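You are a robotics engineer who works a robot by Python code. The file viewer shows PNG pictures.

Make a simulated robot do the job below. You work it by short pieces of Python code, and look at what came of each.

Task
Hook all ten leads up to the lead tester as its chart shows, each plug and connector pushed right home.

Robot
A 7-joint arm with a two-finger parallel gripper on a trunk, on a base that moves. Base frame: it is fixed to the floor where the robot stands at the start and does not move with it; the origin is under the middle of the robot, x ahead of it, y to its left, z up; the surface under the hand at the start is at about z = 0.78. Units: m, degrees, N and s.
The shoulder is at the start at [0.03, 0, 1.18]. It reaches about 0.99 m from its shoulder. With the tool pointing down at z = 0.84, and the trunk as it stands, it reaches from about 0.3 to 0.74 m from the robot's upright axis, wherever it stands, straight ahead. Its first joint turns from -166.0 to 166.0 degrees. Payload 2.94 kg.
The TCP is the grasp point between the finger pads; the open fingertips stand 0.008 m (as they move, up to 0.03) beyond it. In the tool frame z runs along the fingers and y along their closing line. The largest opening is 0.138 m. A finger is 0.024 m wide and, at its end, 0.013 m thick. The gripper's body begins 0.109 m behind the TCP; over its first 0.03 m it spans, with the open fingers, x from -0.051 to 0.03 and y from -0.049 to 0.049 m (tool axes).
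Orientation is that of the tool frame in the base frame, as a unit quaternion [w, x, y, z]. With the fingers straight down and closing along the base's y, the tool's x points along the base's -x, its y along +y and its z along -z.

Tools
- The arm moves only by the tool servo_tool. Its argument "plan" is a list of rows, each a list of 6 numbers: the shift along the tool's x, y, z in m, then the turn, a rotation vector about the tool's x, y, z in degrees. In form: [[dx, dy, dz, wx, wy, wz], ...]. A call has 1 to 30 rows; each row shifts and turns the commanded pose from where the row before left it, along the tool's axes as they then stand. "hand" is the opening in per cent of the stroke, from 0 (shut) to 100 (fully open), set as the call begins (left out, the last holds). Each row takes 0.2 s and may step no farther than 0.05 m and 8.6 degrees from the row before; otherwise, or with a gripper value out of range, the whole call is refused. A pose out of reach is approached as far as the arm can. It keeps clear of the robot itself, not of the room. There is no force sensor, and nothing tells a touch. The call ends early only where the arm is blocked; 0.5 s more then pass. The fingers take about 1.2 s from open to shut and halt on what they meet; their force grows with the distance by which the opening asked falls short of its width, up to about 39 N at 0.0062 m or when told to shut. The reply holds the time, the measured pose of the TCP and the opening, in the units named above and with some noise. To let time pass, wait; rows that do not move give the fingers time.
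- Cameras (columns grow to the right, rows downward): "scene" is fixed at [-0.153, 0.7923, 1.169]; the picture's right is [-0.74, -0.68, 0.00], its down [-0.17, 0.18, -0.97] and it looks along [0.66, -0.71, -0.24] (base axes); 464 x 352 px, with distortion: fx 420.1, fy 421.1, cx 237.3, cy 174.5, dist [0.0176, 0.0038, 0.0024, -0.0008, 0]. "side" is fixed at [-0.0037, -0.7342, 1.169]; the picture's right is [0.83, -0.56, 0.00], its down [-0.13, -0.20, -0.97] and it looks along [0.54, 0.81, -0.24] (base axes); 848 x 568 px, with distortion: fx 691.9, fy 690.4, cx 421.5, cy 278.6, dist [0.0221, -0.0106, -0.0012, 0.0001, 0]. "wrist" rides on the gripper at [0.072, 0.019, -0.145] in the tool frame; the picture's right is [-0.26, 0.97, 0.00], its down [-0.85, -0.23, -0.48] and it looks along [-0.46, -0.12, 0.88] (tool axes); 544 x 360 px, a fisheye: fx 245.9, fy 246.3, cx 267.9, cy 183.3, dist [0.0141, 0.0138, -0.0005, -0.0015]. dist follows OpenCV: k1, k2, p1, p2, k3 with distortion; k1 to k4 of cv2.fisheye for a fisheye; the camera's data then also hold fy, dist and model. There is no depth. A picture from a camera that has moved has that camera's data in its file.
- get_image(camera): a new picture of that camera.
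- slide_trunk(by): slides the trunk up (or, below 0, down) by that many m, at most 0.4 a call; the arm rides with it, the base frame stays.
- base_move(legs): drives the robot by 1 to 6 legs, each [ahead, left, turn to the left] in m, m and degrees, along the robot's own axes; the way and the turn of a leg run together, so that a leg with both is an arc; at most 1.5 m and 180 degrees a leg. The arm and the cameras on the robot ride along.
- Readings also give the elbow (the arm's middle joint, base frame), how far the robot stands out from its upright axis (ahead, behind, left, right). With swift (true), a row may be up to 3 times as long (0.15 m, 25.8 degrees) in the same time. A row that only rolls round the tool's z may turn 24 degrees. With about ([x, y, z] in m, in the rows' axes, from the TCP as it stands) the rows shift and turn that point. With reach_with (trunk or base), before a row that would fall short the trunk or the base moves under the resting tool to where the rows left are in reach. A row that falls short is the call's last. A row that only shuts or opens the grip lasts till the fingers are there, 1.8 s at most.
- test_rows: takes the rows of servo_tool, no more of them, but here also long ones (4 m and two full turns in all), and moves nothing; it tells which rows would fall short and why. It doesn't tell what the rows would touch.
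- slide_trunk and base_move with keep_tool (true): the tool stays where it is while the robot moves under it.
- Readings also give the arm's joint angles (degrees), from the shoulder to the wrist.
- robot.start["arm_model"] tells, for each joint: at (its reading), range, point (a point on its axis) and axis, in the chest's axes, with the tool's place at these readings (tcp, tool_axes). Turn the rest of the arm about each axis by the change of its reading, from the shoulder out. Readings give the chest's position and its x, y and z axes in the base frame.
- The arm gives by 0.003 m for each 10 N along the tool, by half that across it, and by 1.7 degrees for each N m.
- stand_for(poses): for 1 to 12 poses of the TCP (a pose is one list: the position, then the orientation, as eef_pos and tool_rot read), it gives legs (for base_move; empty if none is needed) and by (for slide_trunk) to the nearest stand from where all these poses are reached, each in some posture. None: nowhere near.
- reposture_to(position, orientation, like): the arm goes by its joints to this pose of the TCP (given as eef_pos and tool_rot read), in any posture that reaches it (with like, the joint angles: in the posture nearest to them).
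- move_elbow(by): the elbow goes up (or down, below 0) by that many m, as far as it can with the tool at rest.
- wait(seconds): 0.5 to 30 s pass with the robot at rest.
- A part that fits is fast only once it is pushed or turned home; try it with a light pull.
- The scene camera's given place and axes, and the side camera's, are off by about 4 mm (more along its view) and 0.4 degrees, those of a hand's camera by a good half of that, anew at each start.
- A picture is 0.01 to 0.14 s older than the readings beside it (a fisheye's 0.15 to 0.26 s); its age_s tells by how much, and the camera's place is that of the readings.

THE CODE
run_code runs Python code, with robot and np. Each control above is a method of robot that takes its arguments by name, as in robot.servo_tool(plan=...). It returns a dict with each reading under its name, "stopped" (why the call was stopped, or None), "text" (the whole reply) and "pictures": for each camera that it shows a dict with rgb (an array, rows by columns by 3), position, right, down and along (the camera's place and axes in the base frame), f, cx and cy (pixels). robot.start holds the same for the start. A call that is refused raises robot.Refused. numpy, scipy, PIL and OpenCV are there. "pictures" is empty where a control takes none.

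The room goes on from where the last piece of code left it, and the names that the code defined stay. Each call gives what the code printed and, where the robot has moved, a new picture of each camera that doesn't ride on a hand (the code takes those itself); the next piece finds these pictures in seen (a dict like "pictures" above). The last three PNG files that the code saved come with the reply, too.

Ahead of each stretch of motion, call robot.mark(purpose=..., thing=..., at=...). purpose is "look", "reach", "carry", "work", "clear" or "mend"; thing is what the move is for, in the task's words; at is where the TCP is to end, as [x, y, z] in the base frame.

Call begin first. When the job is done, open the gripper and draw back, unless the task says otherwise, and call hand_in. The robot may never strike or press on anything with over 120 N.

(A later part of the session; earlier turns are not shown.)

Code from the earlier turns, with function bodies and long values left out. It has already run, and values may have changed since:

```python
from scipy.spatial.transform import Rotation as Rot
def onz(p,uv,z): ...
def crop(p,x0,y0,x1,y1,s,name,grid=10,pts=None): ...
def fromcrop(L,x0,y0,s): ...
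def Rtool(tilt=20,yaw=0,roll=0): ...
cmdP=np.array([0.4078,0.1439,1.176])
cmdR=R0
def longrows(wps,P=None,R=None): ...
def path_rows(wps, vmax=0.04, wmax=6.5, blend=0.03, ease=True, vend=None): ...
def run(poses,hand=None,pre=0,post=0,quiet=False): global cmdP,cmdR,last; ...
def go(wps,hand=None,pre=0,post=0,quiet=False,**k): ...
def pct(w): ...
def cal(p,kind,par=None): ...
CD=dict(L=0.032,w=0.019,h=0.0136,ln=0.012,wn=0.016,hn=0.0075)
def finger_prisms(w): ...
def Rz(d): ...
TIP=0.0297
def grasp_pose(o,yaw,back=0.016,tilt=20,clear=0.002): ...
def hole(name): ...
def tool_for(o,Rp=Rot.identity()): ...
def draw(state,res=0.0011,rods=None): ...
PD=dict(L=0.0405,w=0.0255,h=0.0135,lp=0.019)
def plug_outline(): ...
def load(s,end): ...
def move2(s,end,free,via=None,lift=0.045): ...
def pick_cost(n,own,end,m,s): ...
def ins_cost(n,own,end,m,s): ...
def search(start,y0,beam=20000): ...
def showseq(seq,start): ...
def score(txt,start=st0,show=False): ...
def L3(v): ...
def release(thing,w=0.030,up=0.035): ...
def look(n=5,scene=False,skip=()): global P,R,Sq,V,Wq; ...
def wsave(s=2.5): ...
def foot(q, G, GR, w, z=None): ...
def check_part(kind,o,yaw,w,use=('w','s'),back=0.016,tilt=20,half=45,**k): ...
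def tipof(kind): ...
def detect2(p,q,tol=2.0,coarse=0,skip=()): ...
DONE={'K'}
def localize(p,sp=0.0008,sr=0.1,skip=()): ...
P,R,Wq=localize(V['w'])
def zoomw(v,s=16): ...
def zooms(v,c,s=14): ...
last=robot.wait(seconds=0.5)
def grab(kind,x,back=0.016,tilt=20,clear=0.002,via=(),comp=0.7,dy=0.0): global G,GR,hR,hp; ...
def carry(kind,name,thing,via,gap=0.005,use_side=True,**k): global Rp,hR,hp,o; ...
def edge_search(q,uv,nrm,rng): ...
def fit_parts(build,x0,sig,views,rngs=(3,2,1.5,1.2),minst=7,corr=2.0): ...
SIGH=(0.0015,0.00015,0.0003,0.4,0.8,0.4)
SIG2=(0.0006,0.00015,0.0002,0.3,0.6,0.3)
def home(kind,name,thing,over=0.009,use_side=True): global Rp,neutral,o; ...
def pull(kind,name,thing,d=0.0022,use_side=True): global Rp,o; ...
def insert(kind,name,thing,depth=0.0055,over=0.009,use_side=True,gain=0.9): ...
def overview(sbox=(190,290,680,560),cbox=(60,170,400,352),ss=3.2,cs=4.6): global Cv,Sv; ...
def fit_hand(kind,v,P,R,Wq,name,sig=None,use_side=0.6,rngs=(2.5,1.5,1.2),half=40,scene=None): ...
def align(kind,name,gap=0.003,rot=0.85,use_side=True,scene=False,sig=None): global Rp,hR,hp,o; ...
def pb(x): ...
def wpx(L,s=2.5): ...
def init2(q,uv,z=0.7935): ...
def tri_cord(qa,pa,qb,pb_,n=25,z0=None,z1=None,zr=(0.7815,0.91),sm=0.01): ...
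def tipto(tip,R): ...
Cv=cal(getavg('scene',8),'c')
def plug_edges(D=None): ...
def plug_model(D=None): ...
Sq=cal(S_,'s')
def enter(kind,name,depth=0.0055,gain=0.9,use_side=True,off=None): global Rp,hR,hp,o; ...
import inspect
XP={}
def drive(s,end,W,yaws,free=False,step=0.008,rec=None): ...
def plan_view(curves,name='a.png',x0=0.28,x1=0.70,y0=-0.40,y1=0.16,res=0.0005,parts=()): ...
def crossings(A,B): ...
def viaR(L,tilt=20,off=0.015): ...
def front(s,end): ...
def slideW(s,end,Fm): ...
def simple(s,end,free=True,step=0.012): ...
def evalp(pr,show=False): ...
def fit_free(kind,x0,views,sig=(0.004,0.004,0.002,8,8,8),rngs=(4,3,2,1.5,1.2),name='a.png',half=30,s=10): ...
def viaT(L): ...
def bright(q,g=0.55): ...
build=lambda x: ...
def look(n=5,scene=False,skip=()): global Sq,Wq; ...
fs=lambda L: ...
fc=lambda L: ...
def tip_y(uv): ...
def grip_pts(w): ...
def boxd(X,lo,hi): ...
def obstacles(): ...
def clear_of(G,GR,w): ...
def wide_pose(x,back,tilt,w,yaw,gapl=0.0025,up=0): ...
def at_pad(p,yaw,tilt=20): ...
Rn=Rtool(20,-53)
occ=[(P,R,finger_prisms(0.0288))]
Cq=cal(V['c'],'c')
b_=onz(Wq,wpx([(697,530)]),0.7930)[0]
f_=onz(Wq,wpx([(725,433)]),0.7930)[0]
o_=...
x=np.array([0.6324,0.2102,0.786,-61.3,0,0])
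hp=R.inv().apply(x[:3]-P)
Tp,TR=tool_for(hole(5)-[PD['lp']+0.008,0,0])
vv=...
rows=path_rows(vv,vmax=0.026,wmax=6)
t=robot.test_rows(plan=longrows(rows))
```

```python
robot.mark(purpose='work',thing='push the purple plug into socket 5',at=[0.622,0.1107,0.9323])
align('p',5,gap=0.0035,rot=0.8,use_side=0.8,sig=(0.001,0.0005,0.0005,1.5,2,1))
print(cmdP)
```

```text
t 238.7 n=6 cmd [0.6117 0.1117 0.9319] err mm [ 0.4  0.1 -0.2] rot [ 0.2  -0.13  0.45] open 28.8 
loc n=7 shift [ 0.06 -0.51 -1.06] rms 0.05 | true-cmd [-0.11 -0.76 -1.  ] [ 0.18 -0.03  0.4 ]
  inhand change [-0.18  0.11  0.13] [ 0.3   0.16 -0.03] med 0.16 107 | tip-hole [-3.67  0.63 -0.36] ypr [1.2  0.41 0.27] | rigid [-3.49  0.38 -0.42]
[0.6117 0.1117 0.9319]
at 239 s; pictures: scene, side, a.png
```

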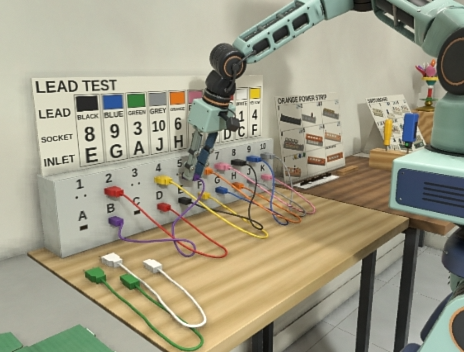

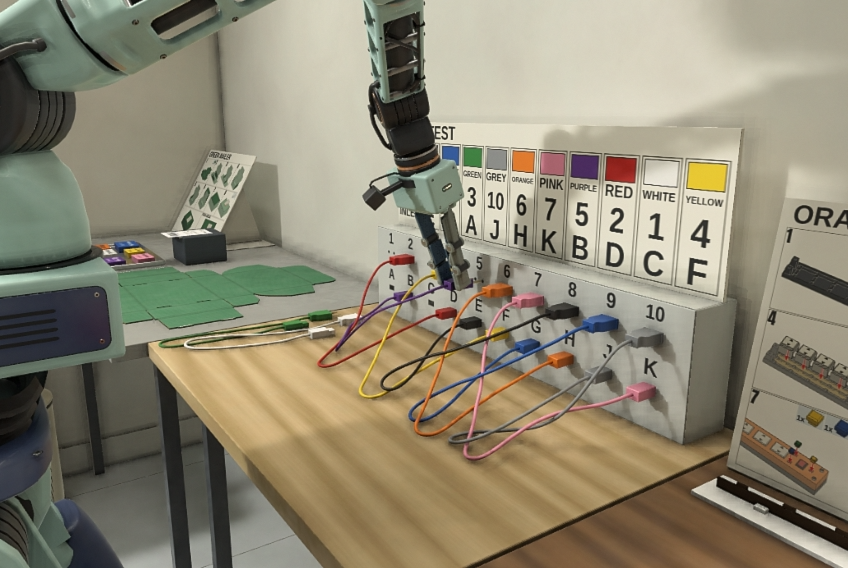

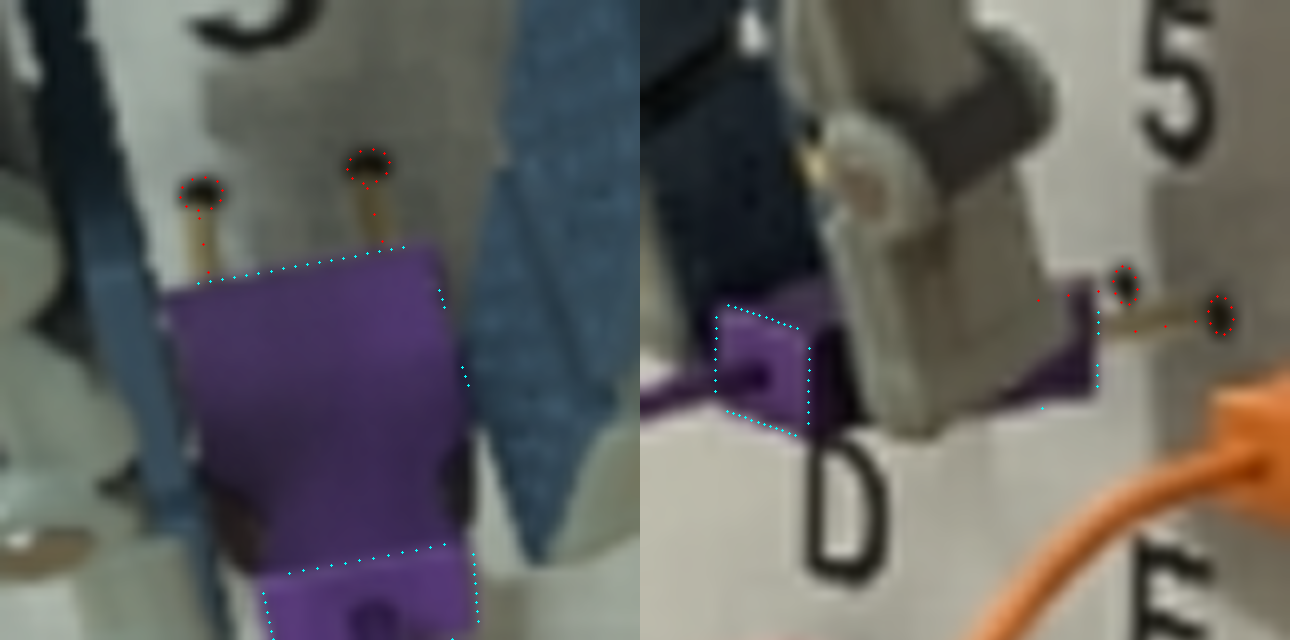

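```python
insert('p',5,'purple plug',depth=0.005,over=0.0095,gain=0.75)
print(cmdP,DONE)
```

```text
t 240.4 n=8 cmd [0.6204 0.1113 0.9322] err mm [ 0.2 -0.8 -2.1] rot [ 0.21 -0.02 -0.24] open 28.8 
loc n=7 shift [-1.4  -2.14  0.2 ] rms 0.18 | true-cmd [-1.29 -1.31 -0.85] [ 0.14  0.05 -0.13]
  inhand change [-0.07 -0.   -0.  ] [ 0.04  0.34 -0.01] med 0.19 103 | tip-hole [ 3.73 -0.84 -0.18] ypr [0.71 0.84 0.22] | rigid [ 3.8  -0.85 -0.02]
t 242.3 n=9 cmd [0.6438 0.1113 0.9322] err mm [-8.4 -0.9 -0.3] rot [ 0.18  1.26 -0.47] open 28.4 
loc n=4 shift [-0.11 -0.3  -0.56] rms 0.02 | true-cmd [-9.25 -0.61 -0.41] [ 0.11  1.17 -0.42]
  inhand change [0.02 0.01 0.01] [-0.01  0.05  0.  ] med 0.30 84 | tip-hole [18.72 -0.44 -0.67] ypr [0.37 1.67 0.22] | rigid [18.7  -0.44 -0.66]
pressed: gap 0.28
t 243.6 n=6 cmd [0.6323 0.1113 0.9322] err mm [ 2.3 -1.2 -0.1] rot [ 0.21 -0.13 -0.25] open 28.4 
loc n=5 shift [-1.49 -0.38 -0.98] rms 0.02 | true-cmd [ 1.68 -0.68 -1.37] [ 0.15 -0.04 -0.26]
  inhand change [ 0.   -0.03  0.02] [0.03 0.19 0.  ] med 0.27 82 | tip-hole [18.76 -0.36 -0.52] ypr [0.56 0.59 0.25] | rigid [18.75 -0.34 -0.45]
pulled: gap 0.24 moved back 0.52
[0.6323 0.1113 0.9322] {'H', 2, 4, 5, 6, 7, 'F', 9, 10, 'B', 8, 'G', 'D', 'E', 'J', 'K'}
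at 244 s; pictures: scene, side, a.png, w.png
```

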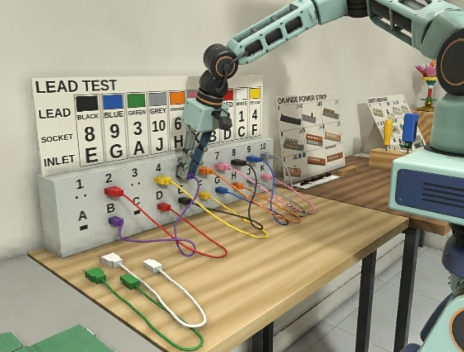

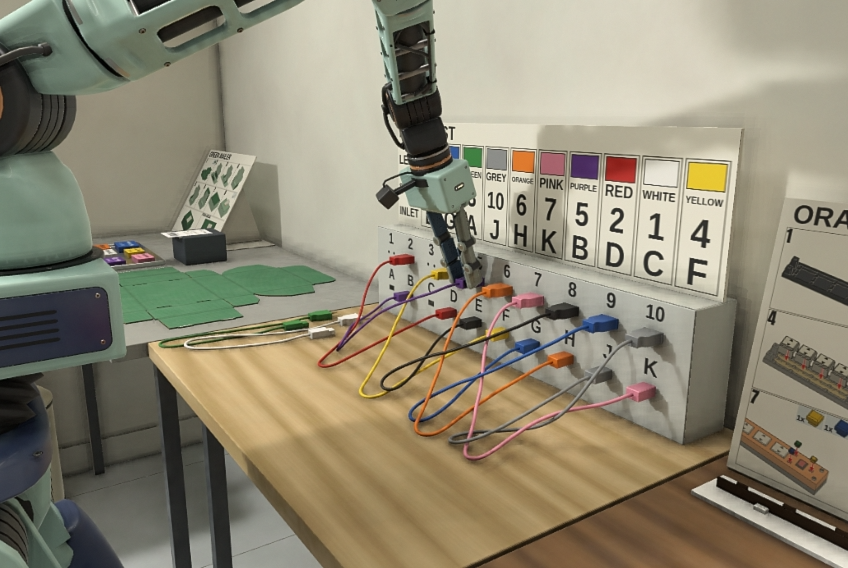

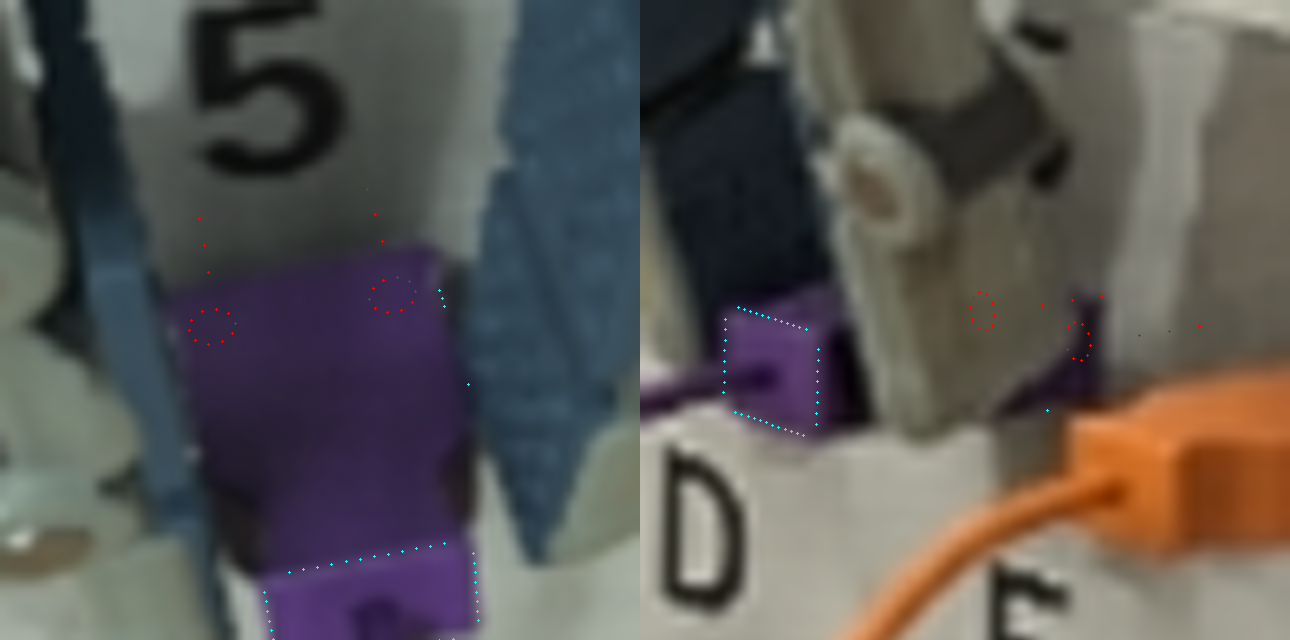

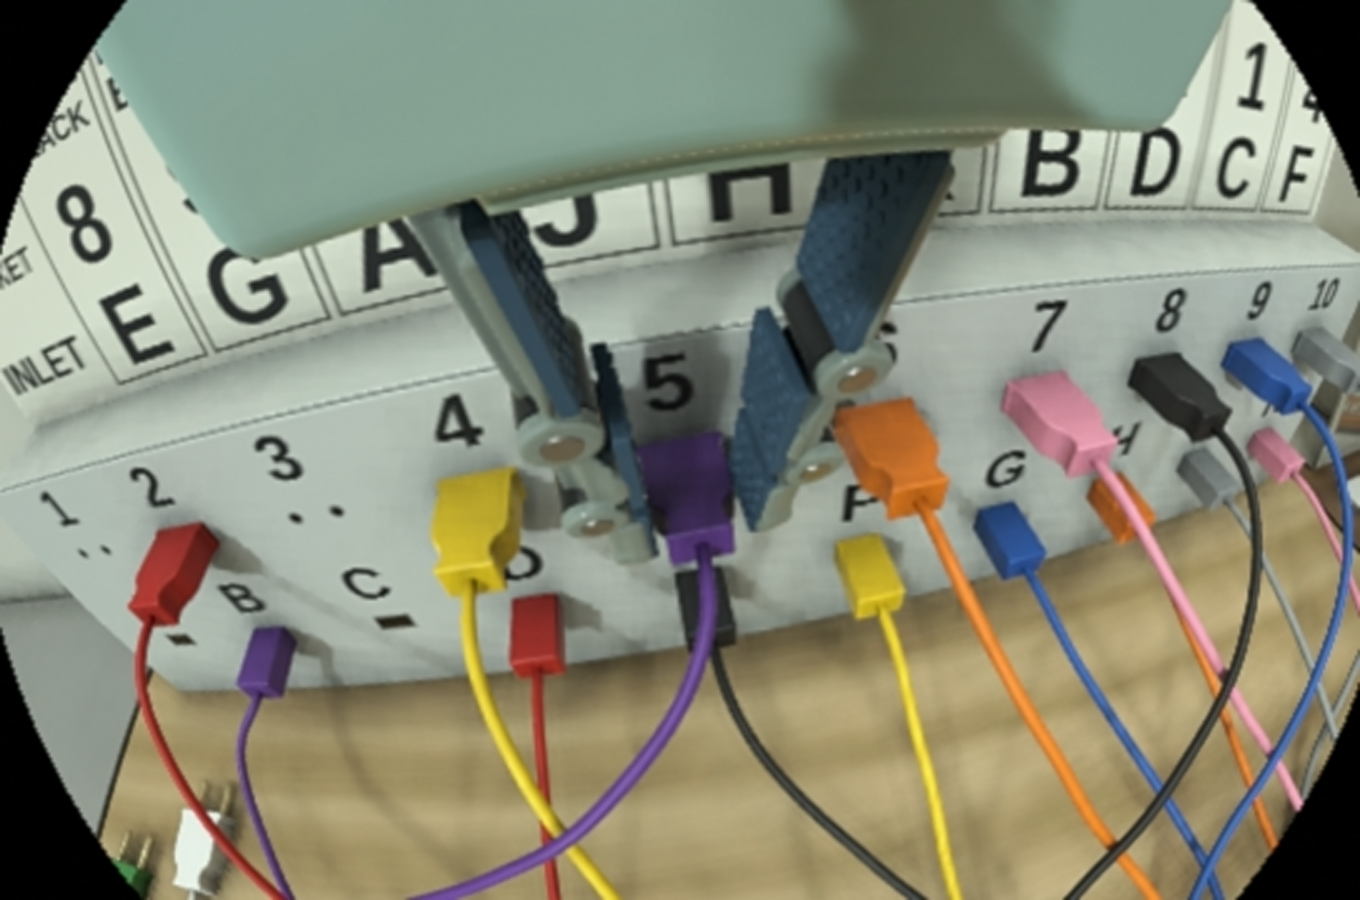

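```python
overview(sbox=(150,245,470,385),cbox=(60,180,240,352),ss=4.8,cs=6.5)
```

```text
at 244 s; pictures: b.png, c.png
```

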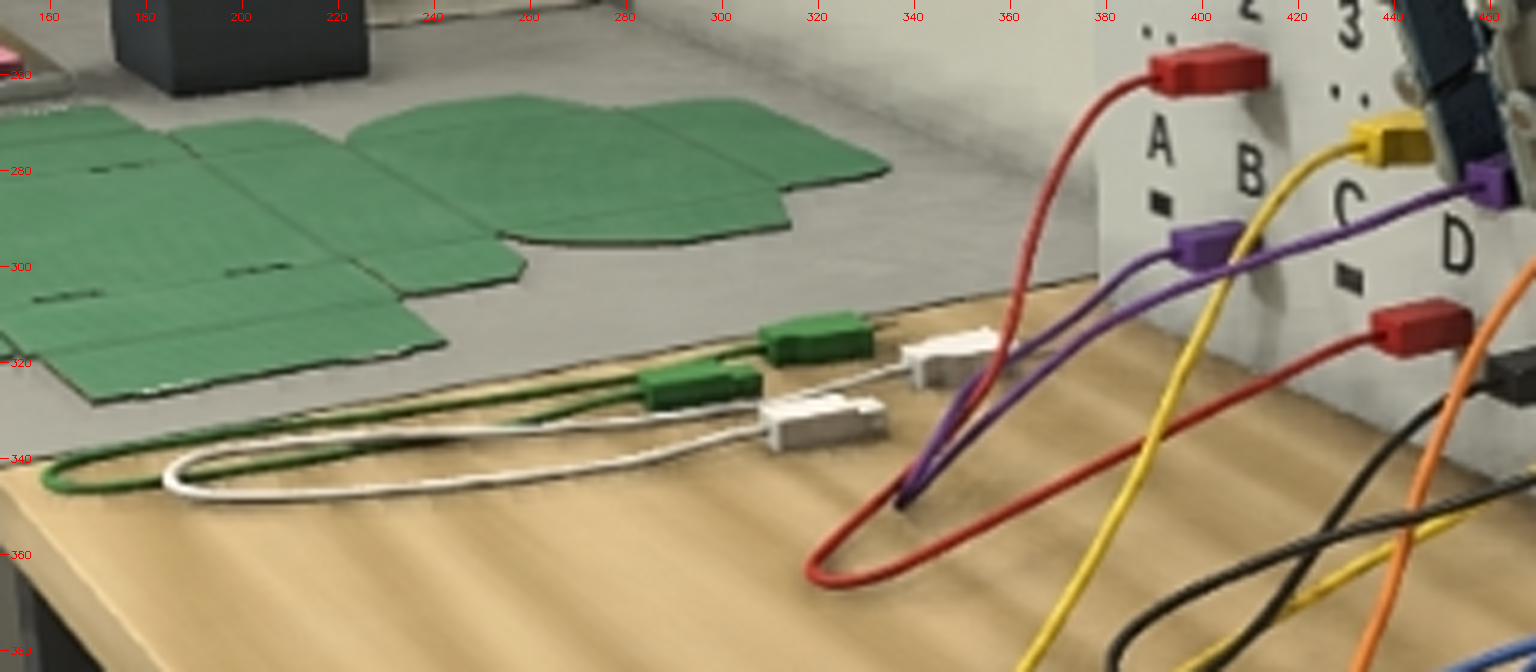

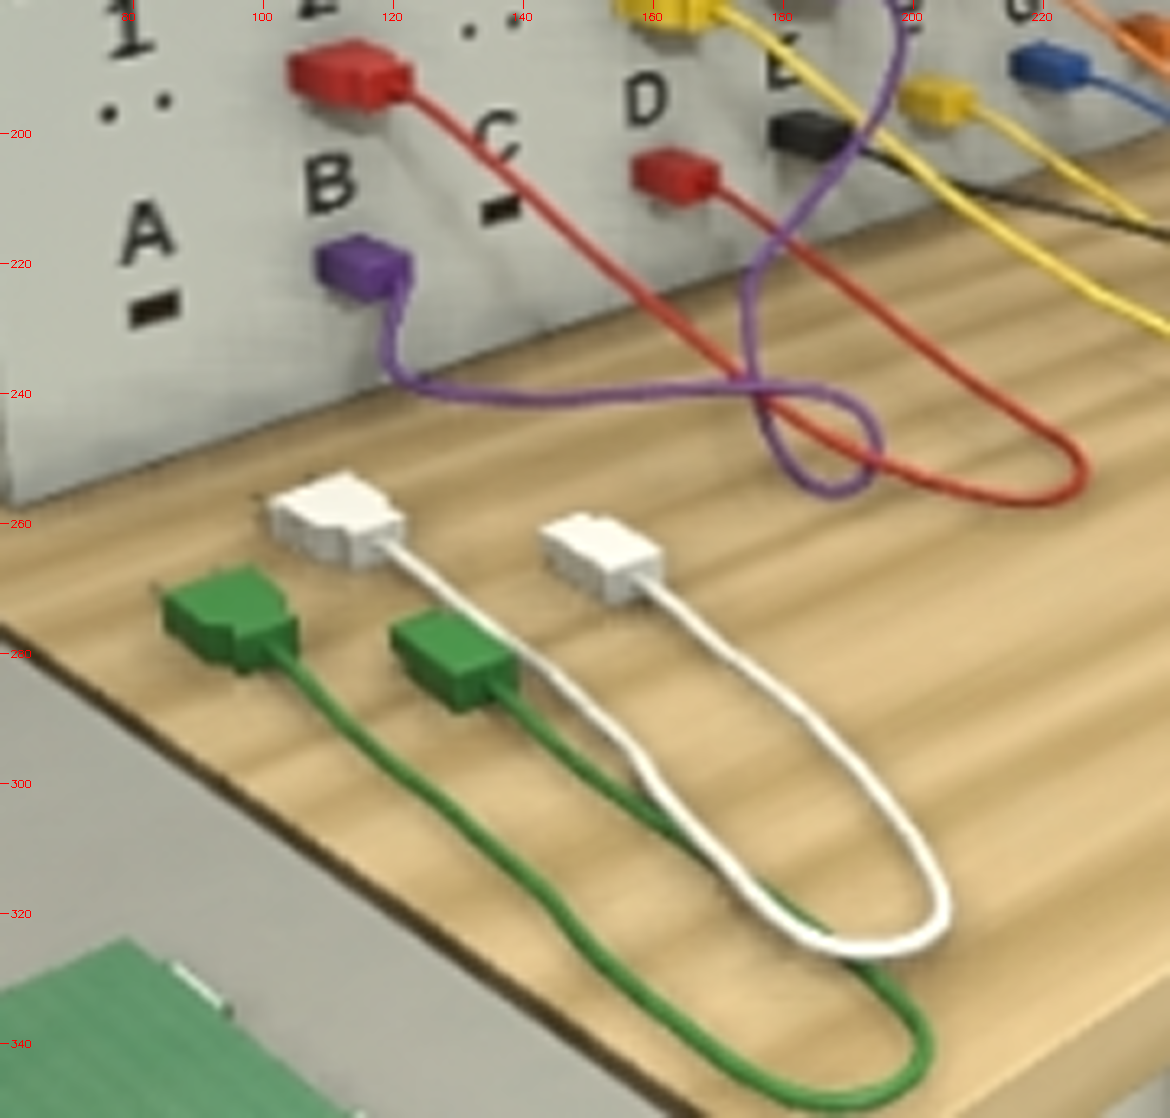

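```python
print(XP)
fc=lambda L:fromcrop(L,60,180,6.5); fs=lambda L:fromcrop(L,150,245,4.8)
gC=np.array([onz(Cv,u,0.7825)[0] for u in fc([(560,752),(620,795),(680,840),(740,880),(810,928),(870,970),(915,1015),(925,1055),(900,1088),(840,1103),(780,1090),(720,1055),(660,1010),(600,960),(540,888),(470,830),(400,772),(350,730)])])
wC=np.array([onz(Cv,u,0.784)[0] for u in fc([(450,600),(500,640),(560,682),(620,740),(660,800),(710,862),(770,920),(830,947),(900,947),(942,915),(935,870),(890,805),(830,735),(770,685),(710,642)])])
print(np.round(gC,3)); print(np.round(wC,3))
pB=tri_cord(Cv,fc([(402,285),(390,330),(392,370),(430,392),(540,402),(650,393),(760,385),(830,392),(870,420),(878,455),(860,485),(835,493)]),Sv,fs([(1175,252),(1130,272),(1080,318),(1020,352),(970,395),(935,440),(905,500)]),n=16,z0=0.834)
pU=tri_cord(Cv,fc([(835,493),(790,465),(760,410),(748,320),(765,260),(830,180),(880,110),(900,40),(893,0)]),Sv,fs([(905,505),(950,445),(1010,392),(1100,328),(1200,280),(1330,238),(1420,200),(1475,185)]),n=16)
rU=tri_cord(Cv,fc([(410,95),(500,165),(600,255),(700,342),(780,412),(870,460),(960,493),(1040,503),(1082,475)]),Sv,fs([(1155,80),(1110,100),(1065,160),(1030,250),(1010,340),(970,410),(900,480),(840,535),(812,570)]),n=16,z0=0.904)
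print(np.round(pB,3));print(np.round(pU,3));print(np.round(rU,3))
parts=[(XP['white.p'][:2],XP['white.p'][3],'p',(150,150,150)),(XP['white.c'][:2],XP['white.c'][3],'c',(150,150,150)),(XP['green.p'][:2],XP['green.p'][3],'p',(0,140,0)),(XP['green.c'][:2],XP['green.c'][3],'c',(0,140,0))]
_=plan_view([(gC,(0,140,0)),(wC,(150,150,150)),(pB,(120,0,160)),(pU,(120,0,160)),(rU,(220,0,0))],parts=parts,y0=0.08,y1=0.52,x0=0.26)
```

```text
{'grey.p': array([ 0.6007, -0.2489,  0.786 , -2.9848, -0.4259,  0.0342]), 'grey.c': array([ 0.5279, -0.2797,  0.7859, -3.8269, -0.0301,  0.6654]), 'pink.p': array([ 0.6516, -0.1232,  0.7861, -1.4738, -0.4998, -0.4875]), 'blue.p': array([ 0.557 , -0.1004,  0.7862,  0.9   , -0.1536,  0.016 ]), 'blue.c': array([ 0.4868, -0.137 ,  0.7862,  1.6884,  0.3928,  0.4654]), 'black.p': array([ 0.5651,  0.0472,  0.7862, -1.6317,  0.1871, -0.1892]), 'black.c': array([ 0.4944,  0.0132,  0.7861, -0.9573,  0.188 ,  0.002 ]), 'purple.p': array([  0.6496,   0.2557,   0.7863, -42.8132,  -0.9217,   0.7048]), 'white.p': array([ 0.5928,  0.377 ,  0.7863, -1.4001, -0.5658,  0.095 ]), 'white.c': array([ 0.505 ,  0.3317,  0.786 , -6.755 , -0.6061,  0.1279]), 'green.p': array([ 0.5574,  0.4315,  0.7863, -6.0321, -0.5296,  0.2418]), 'green.c': array([ 0.484 ,  0.4023,  0.7861, -5.802 ,  0.0254,  0.2226])}
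[[0.413 0.41  0.782]
 [0.384 0.412 0.782]
 [0.355 0.415 0.782]
 [0.33  0.416 0.782]
 [0.302 0.417 0.782]
 [0.279 0.419 0.782]
 [0.258 0.423 0.782]
 [0.246 0.431 0.782]
 [0.242 0.443 0.782]
 [0.247 0.455 0.782]
 [0.26  0.461 0.782]
 [0.28  0.462 0.782]
 [0.303 0.461 0.782]
 [0.329 0.459 0.782]
 [0.364 0.451 0.782]
 [0.399 0.448 0.782]
 [0.436 0.444 0.782]
 [0.465 0.441 0.782]]
[[0.507 0.382 0.784]
 [0.475 0.386 0.784]
 [0.442 0.389 0.784]
 [0.404 0.397 0.784]
 [0.372 0.408 0.784]
 [0.34  0.417 0.784]
 [0.31  0.423 0.784]
 [0.291 0.42  0.784]
 [0.278 0.409 0.784]
 [0.281 0.394 0.784]
 [0.296 0.382 0.784]
 [0.326 0.369 0.784]
 [0.364 0.357 0.784]
 [0.397 0.35  0.784]
 [0.429 0.346 0.784]]
[[0.63  0.317 0.834]
 [0.619 0.328 0.824]
 [0.61  0.334 0.813]
 [0.594 0.329 0.808]
 [0.579 0.321 0.807]
 [0.567 0.312 0.808]
 [0.555 0.303 0.809]
 [0.545 0.292 0.81 ]
 [0.535 0.281 0.811]
 [0.525 0.271 0.812]
 [0.515 0.26  0.812]
 [0.505 0.249 0.812]
 [0.494 0.239 0.808]
 [0.483 0.235 0.799]
 [0.478 0.239 0.786]
 [0.483 0.252 0.782]]
[[0.483 0.252 0.782]
 [0.494 0.257 0.786]
 [0.503 0.259 0.794]
 [0.514 0.257 0.802]
 [0.524 0.252 0.811]
 [0.533 0.246 0.821]
 [0.541 0.237 0.83 ]
 [0.547 0.226 0.838]
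 [0.549 0.215 0.846]
 [0.55  0.202 0.853]
 [0.552 0.188 0.86 ]
 [0.554 0.175 0.867]
 [0.562 0.159 0.874]
 [0.571 0.143 0.882]
 [0.585 0.127 0.891]
 [0.601 0.116 0.9  ]]
[[0.619 0.316 0.903]
 [0.6   0.312 0.895]
 [0.585 0.306 0.885]
 [0.573 0.299 0.874]
 [0.562 0.292 0.862]
 [0.553 0.283 0.849]
 [0.543 0.274 0.837]
 [0.533 0.266 0.824]
 [0.521 0.26  0.813]
 [0.506 0.254 0.803]
 [0.49  0.248 0.796]
 [0.474 0.241 0.791]
 [0.458 0.233 0.786]
 [0.443 0.223 0.782]
 [0.429 0.213 0.782]
 [0.424 0.196 0.787]]
at 244 s; pictures: a.png
```

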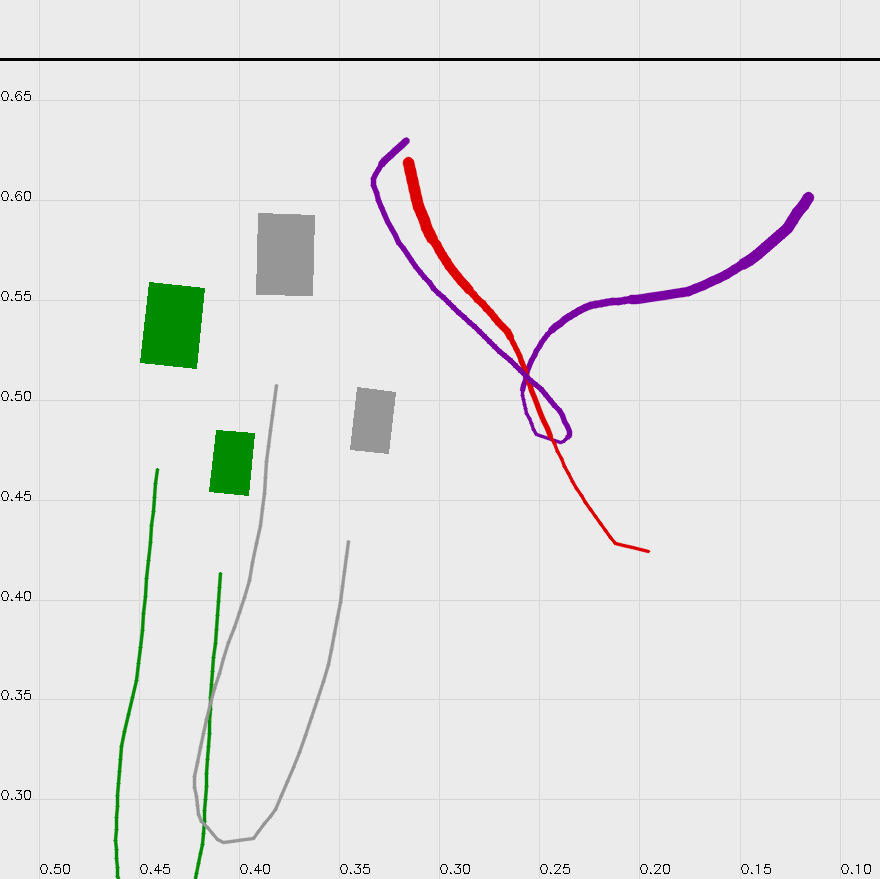

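```python
x0=XP['green.c']
G,GR=grasp_pose(x0[:2],x0[3],0.016,20,0.002)
H=G+[0,0.001,0.017]
up=cmdP+cmdR.apply([0,0,-0.035])
wps=viaT([((0.585,0.17,0.945),20,3),((0.49,0.36,0.885),20,-4)])+[(H+[0,0,0.03],GR),(H,GR)]
GA,RA=grasp_pose(hole('A')[:2],0,0.016,20,0.002); GA=GA+[0.009,0,0.8342-0.786]
G1,R1=grasp_pose(hole(1)[:2],0,0.0165,20,0.002); G1=G1+[0.009,0,0.9042-0.786]
print(robot.test_rows(plan=longrows([(up,cmdR)]+wps+[(G,GR),(GA,RA),(G1,R1)]))['text'][:600])
release('purple plug',w=0.039,up=0.035)
robot.mark(purpose='reach',thing='green connector',at=L3(G))
go(wps,hand=pct(0.025),post=3)
look(); x=check_part('c',x0[:2],x0[3],0.025,use=('w','s')); wsave()
```

```text
every row is in reach
t 245.0 n=4 cmd [0.6197 0.1098 0.9648] err mm [-0.9 -0.3 -0.7] rot [ 0.22 -0.13  0.34] open 39.1 
t 248.0 n=15 cmd [0.458 0.406 0.831] err mm [ 3.3 -2.2  1.2] rot [ 0.09 -0.06  0.  ] open 25.4 
loc n=0 shift [0. 0. 0.] rms -1.00 | true-cmd [ 2.05 -0.95 -0.07] [ 0.11 -0.09  0.06]
part [0.4843 0.4028 0.7862] yaw,pitch,roll [-6.  -0.5 -0.3] med 0.31 233
at 248 s; pictures: scene, side, a.png, w.png
```

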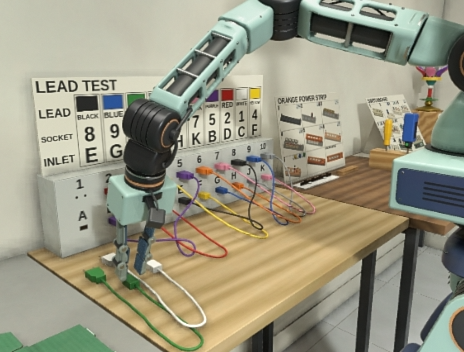

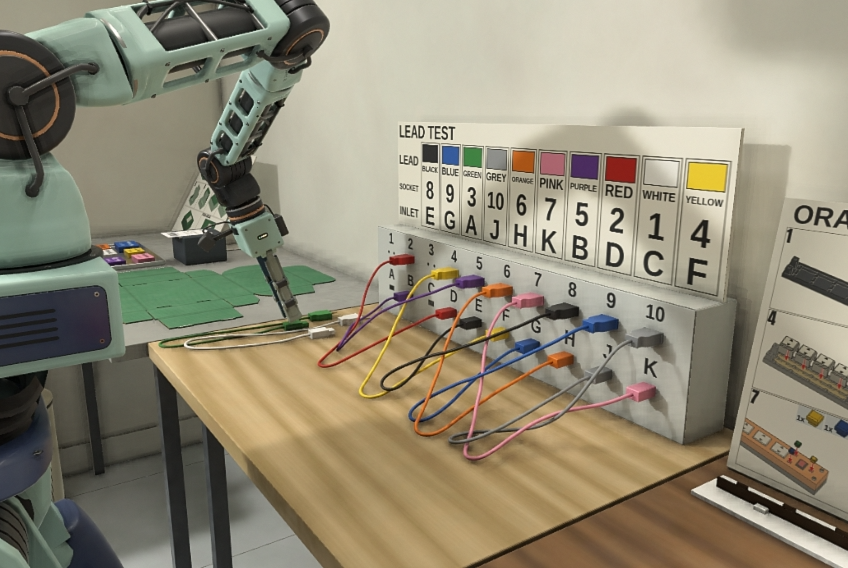

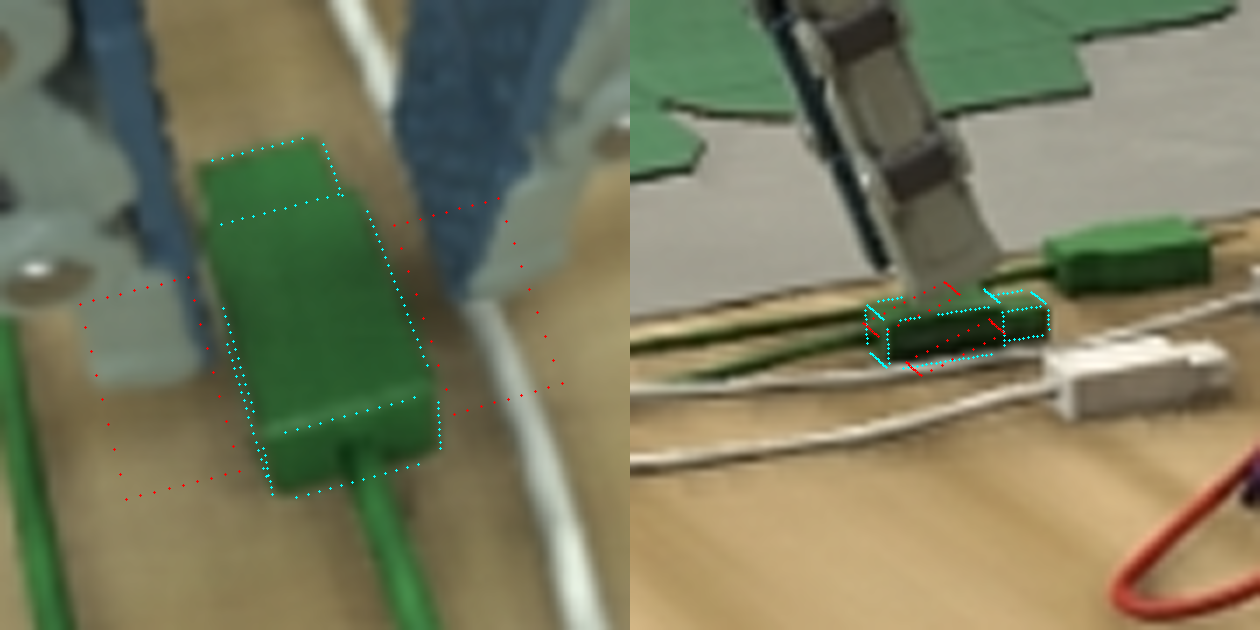

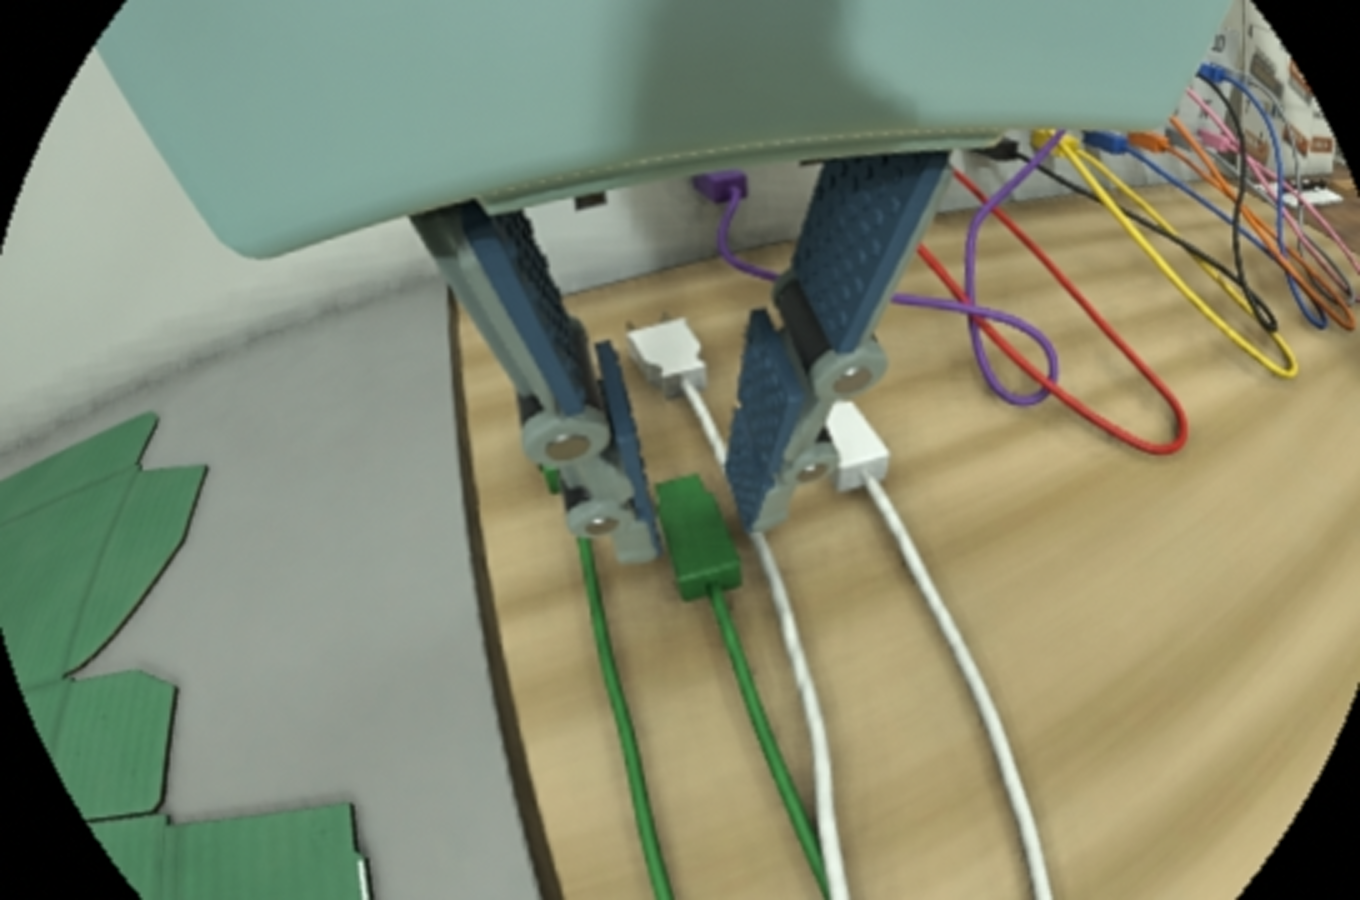

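```python
print(CD,PD)
Wc=np.array([onz(Wq,u,0.782)[0] for u in wpx([(720,450),(757,535),(772,570),(786,615),(800,660),(815,720),(825,780),(830,840)])])
Gc=np.array([onz(Wq,u,0.782)[0] for u in wpx([(585,545),(592,590),(603,640),(618,700),(635,770)])])
for X in (Wc,Gc): print(np.round(Rz(x[3]).inv().apply(X-x[:3])*1000,1))
# cord thickness
crop(Wq,250,120,320,200,14,'a.png',10)
```

```text
{'L': 0.031, 'w': 0.0194, 'h': 0.013, 'ln': 0.0128, 'wn': 0.016, 'hn': 0.008} {'L': 0.0404, 'w': 0.0257, 'h': 0.0132, 'lp': 0.019, 'wr': 0.0186, 'wf': 0.028}
[[  29.9  -20.3   -4.2]
 [ -13.9  -20.4   -4.2]
 [ -29.   -20.4   -4.2]
 [ -46.2  -18.9   -4.2]
 [ -61.9  -17.6   -4.2]
 [ -80.8  -15.2   -4.2]
 [ -97.8  -11.8   -4.2]
 [-113.4   -7.5   -4.2]]
[[  0.1  36.1  -4.2]
 [-19.   36.4  -4.2]
 [-38.2  35.9  -4.2]
 [-59.   35.1  -4.2]
 [-80.7  34.6  -4.2]]
at 248 s; pictures: a.png
```

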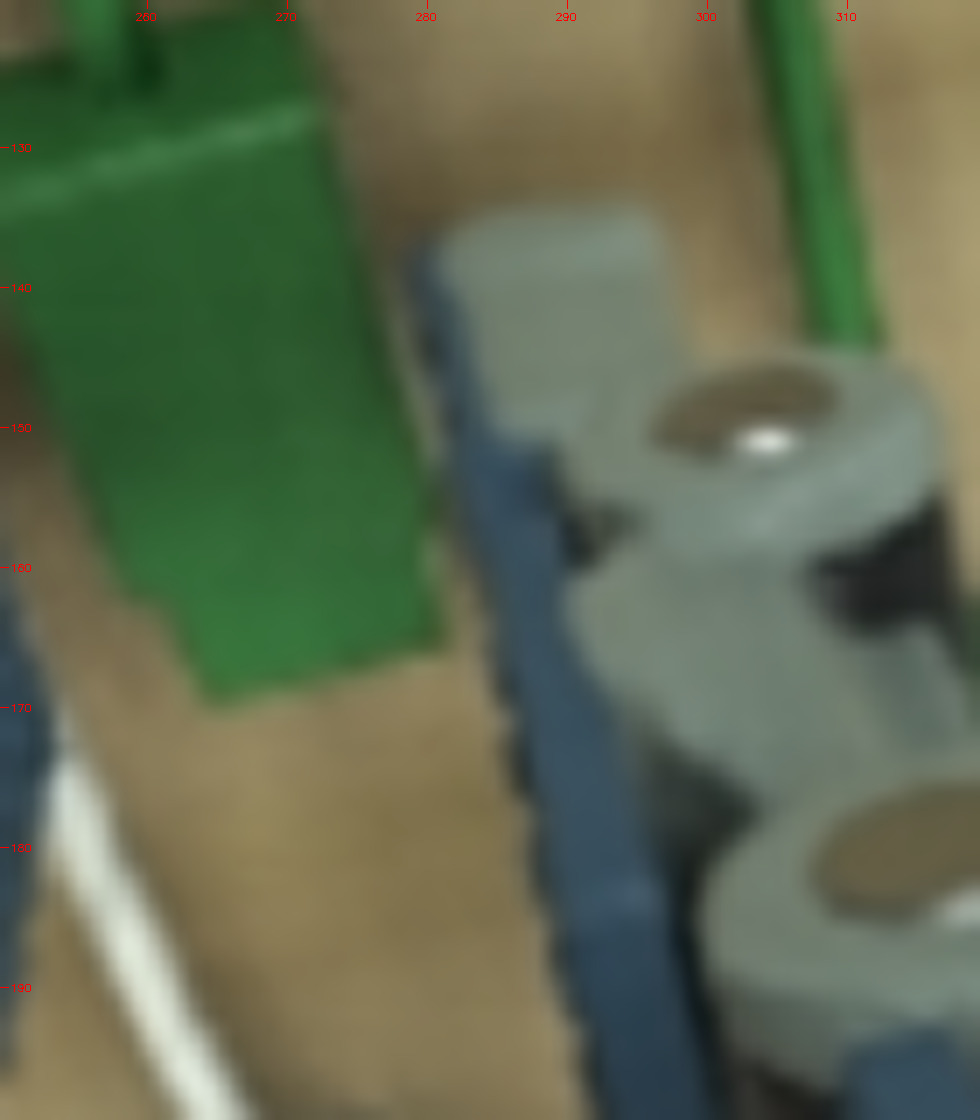

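```python
G,GR=grasp_pose(x[:2],x[3],0.016,20,0.002); e=(P-cmdP)*0.7; Y=Rz(x[3]).apply([0,1,0])
pp=lambda dy,dz:(G+Y*dy+[0,0,dz]-e,GR)
run([pp(0.001,0.011),pp(0.001,0.005),pp(0.0015,0.0035),pp(0.005,0.0035),pp(0.0072,0.003),pp(0.0072,0.0008),pp(0.007,0.0)])
run([],hand=0,pre=1)
look(4)
hp=R.inv().apply(x[:3]-P); hp[1]=0; hR=Rtool(20).inv(); print('hp',hp)
wsave()
x2=check_part('c',(x[:3]+Y*0.007)[:2],x[3],0.02,use=('w','s'))
```

```text
t 249.8 n=7 cmd [0.4576 0.4132 0.8141] err mm [-0.4  0.3 -0.3] rot [0.09 0.05 0.25] open 25.4 
t 250.6 n=1 cmd [0.4576 0.4132 0.8141] err mm [-0.3  0.2 -0.7] rot [0.19 0.05 0.38] open 20.4 
loc n=0 shift [0. 0. 0.] rms -1.00 | true-cmd [ 0.38 -0.78  0.08] [ 0.05 -0.07  0.25]
hp [-0.0159  0.      0.0355]
part [0.4861 0.409  0.7869] yaw,pitch,roll [-7.  -0.7 -0.1] med 0.49 121
at 251 s; pictures: scene, side, w.png, a.png
```

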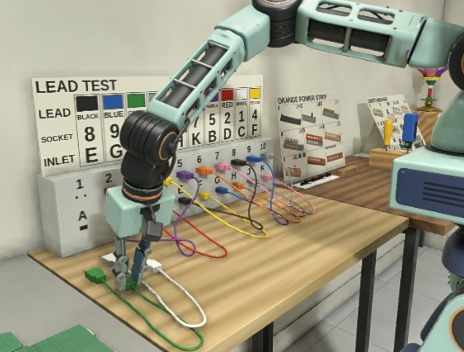

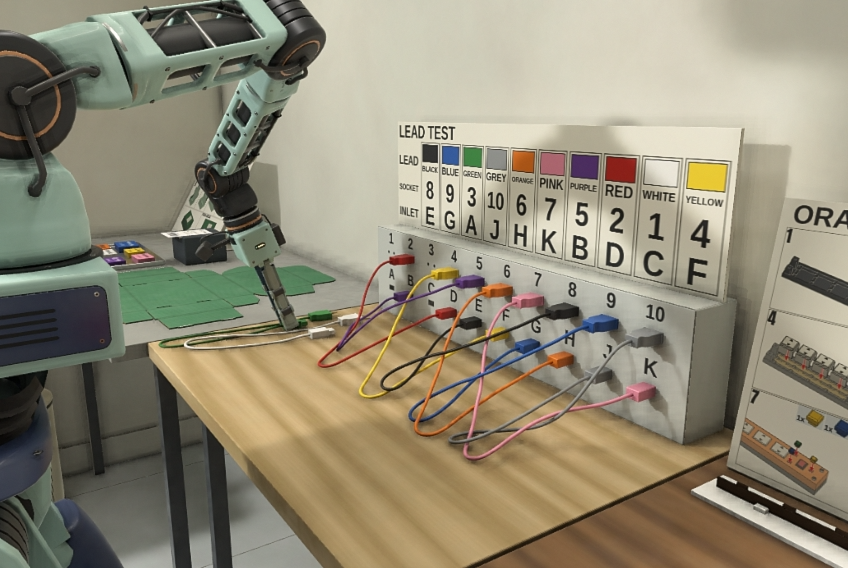

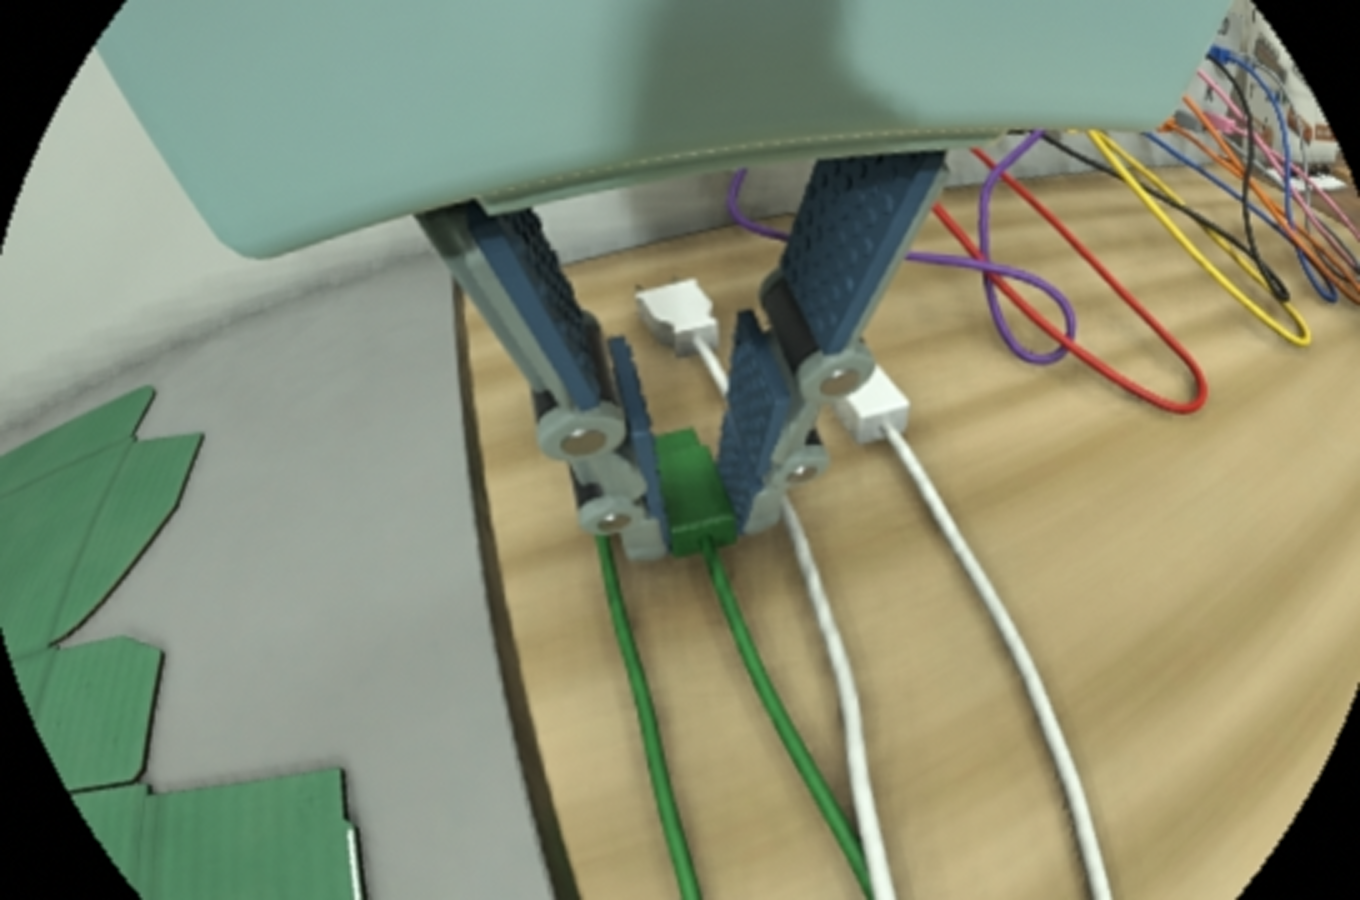

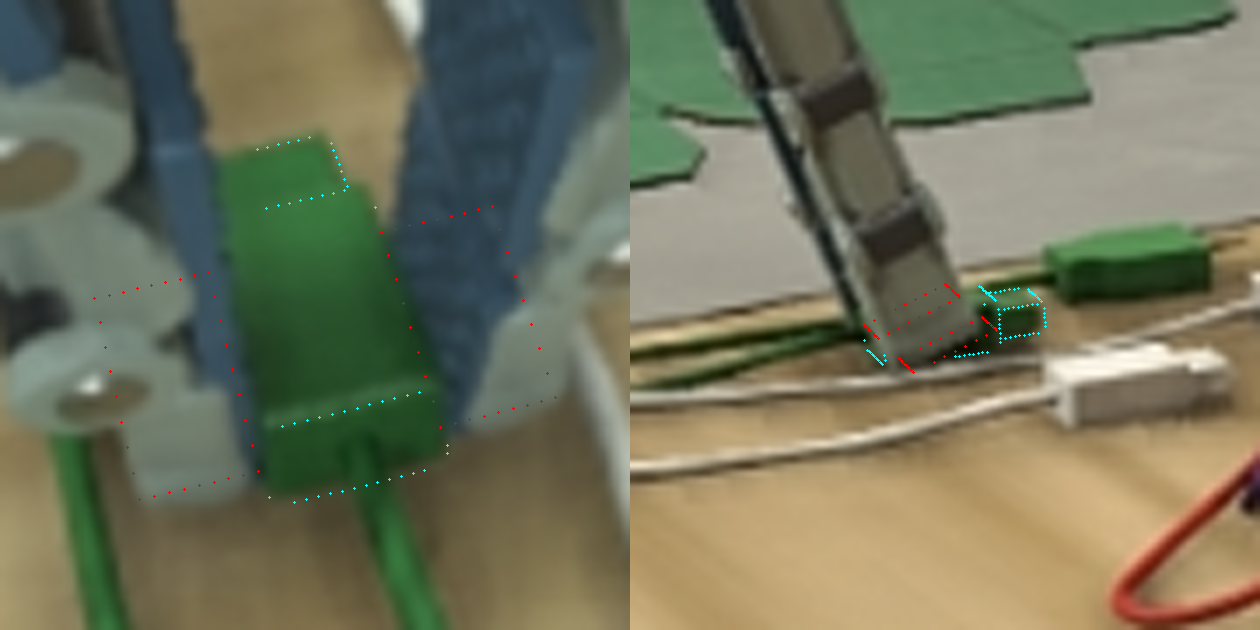

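```python
carry('c','A','green connector',via=lambda Tp,TR:[(cmdP+[0.008,0,0.03],cmdR),((0.55,0.398,Tp[2]),Rtool(20,-3))],gap=0.005,vmax=0.03)
```

```text
t 253.1 n=12 cmd [0.6253 0.3848 0.8621] err mm [ 1.  -0.9 -1.4] rot [ 0.02  0.08 -0.11] open 20.4 
loc n=3 shift [-1.12 -0.69  0.19] rms 0.03 | true-cmd [-0.04 -1.49 -1.89] [-0.17  0.02 -0.13]
  inhand change [ 2.65 -0.02  0.21] [-0.05  0.73  0.  ] med 0.52 104 | tip-hole [-2.4  -1.7  -1.96] ypr [-0.18  0.75 -0.17] | rigid [-5.04 -1.67 -1.9 ]
at 253 s; pictures: scene, side, a.png, w.png
```

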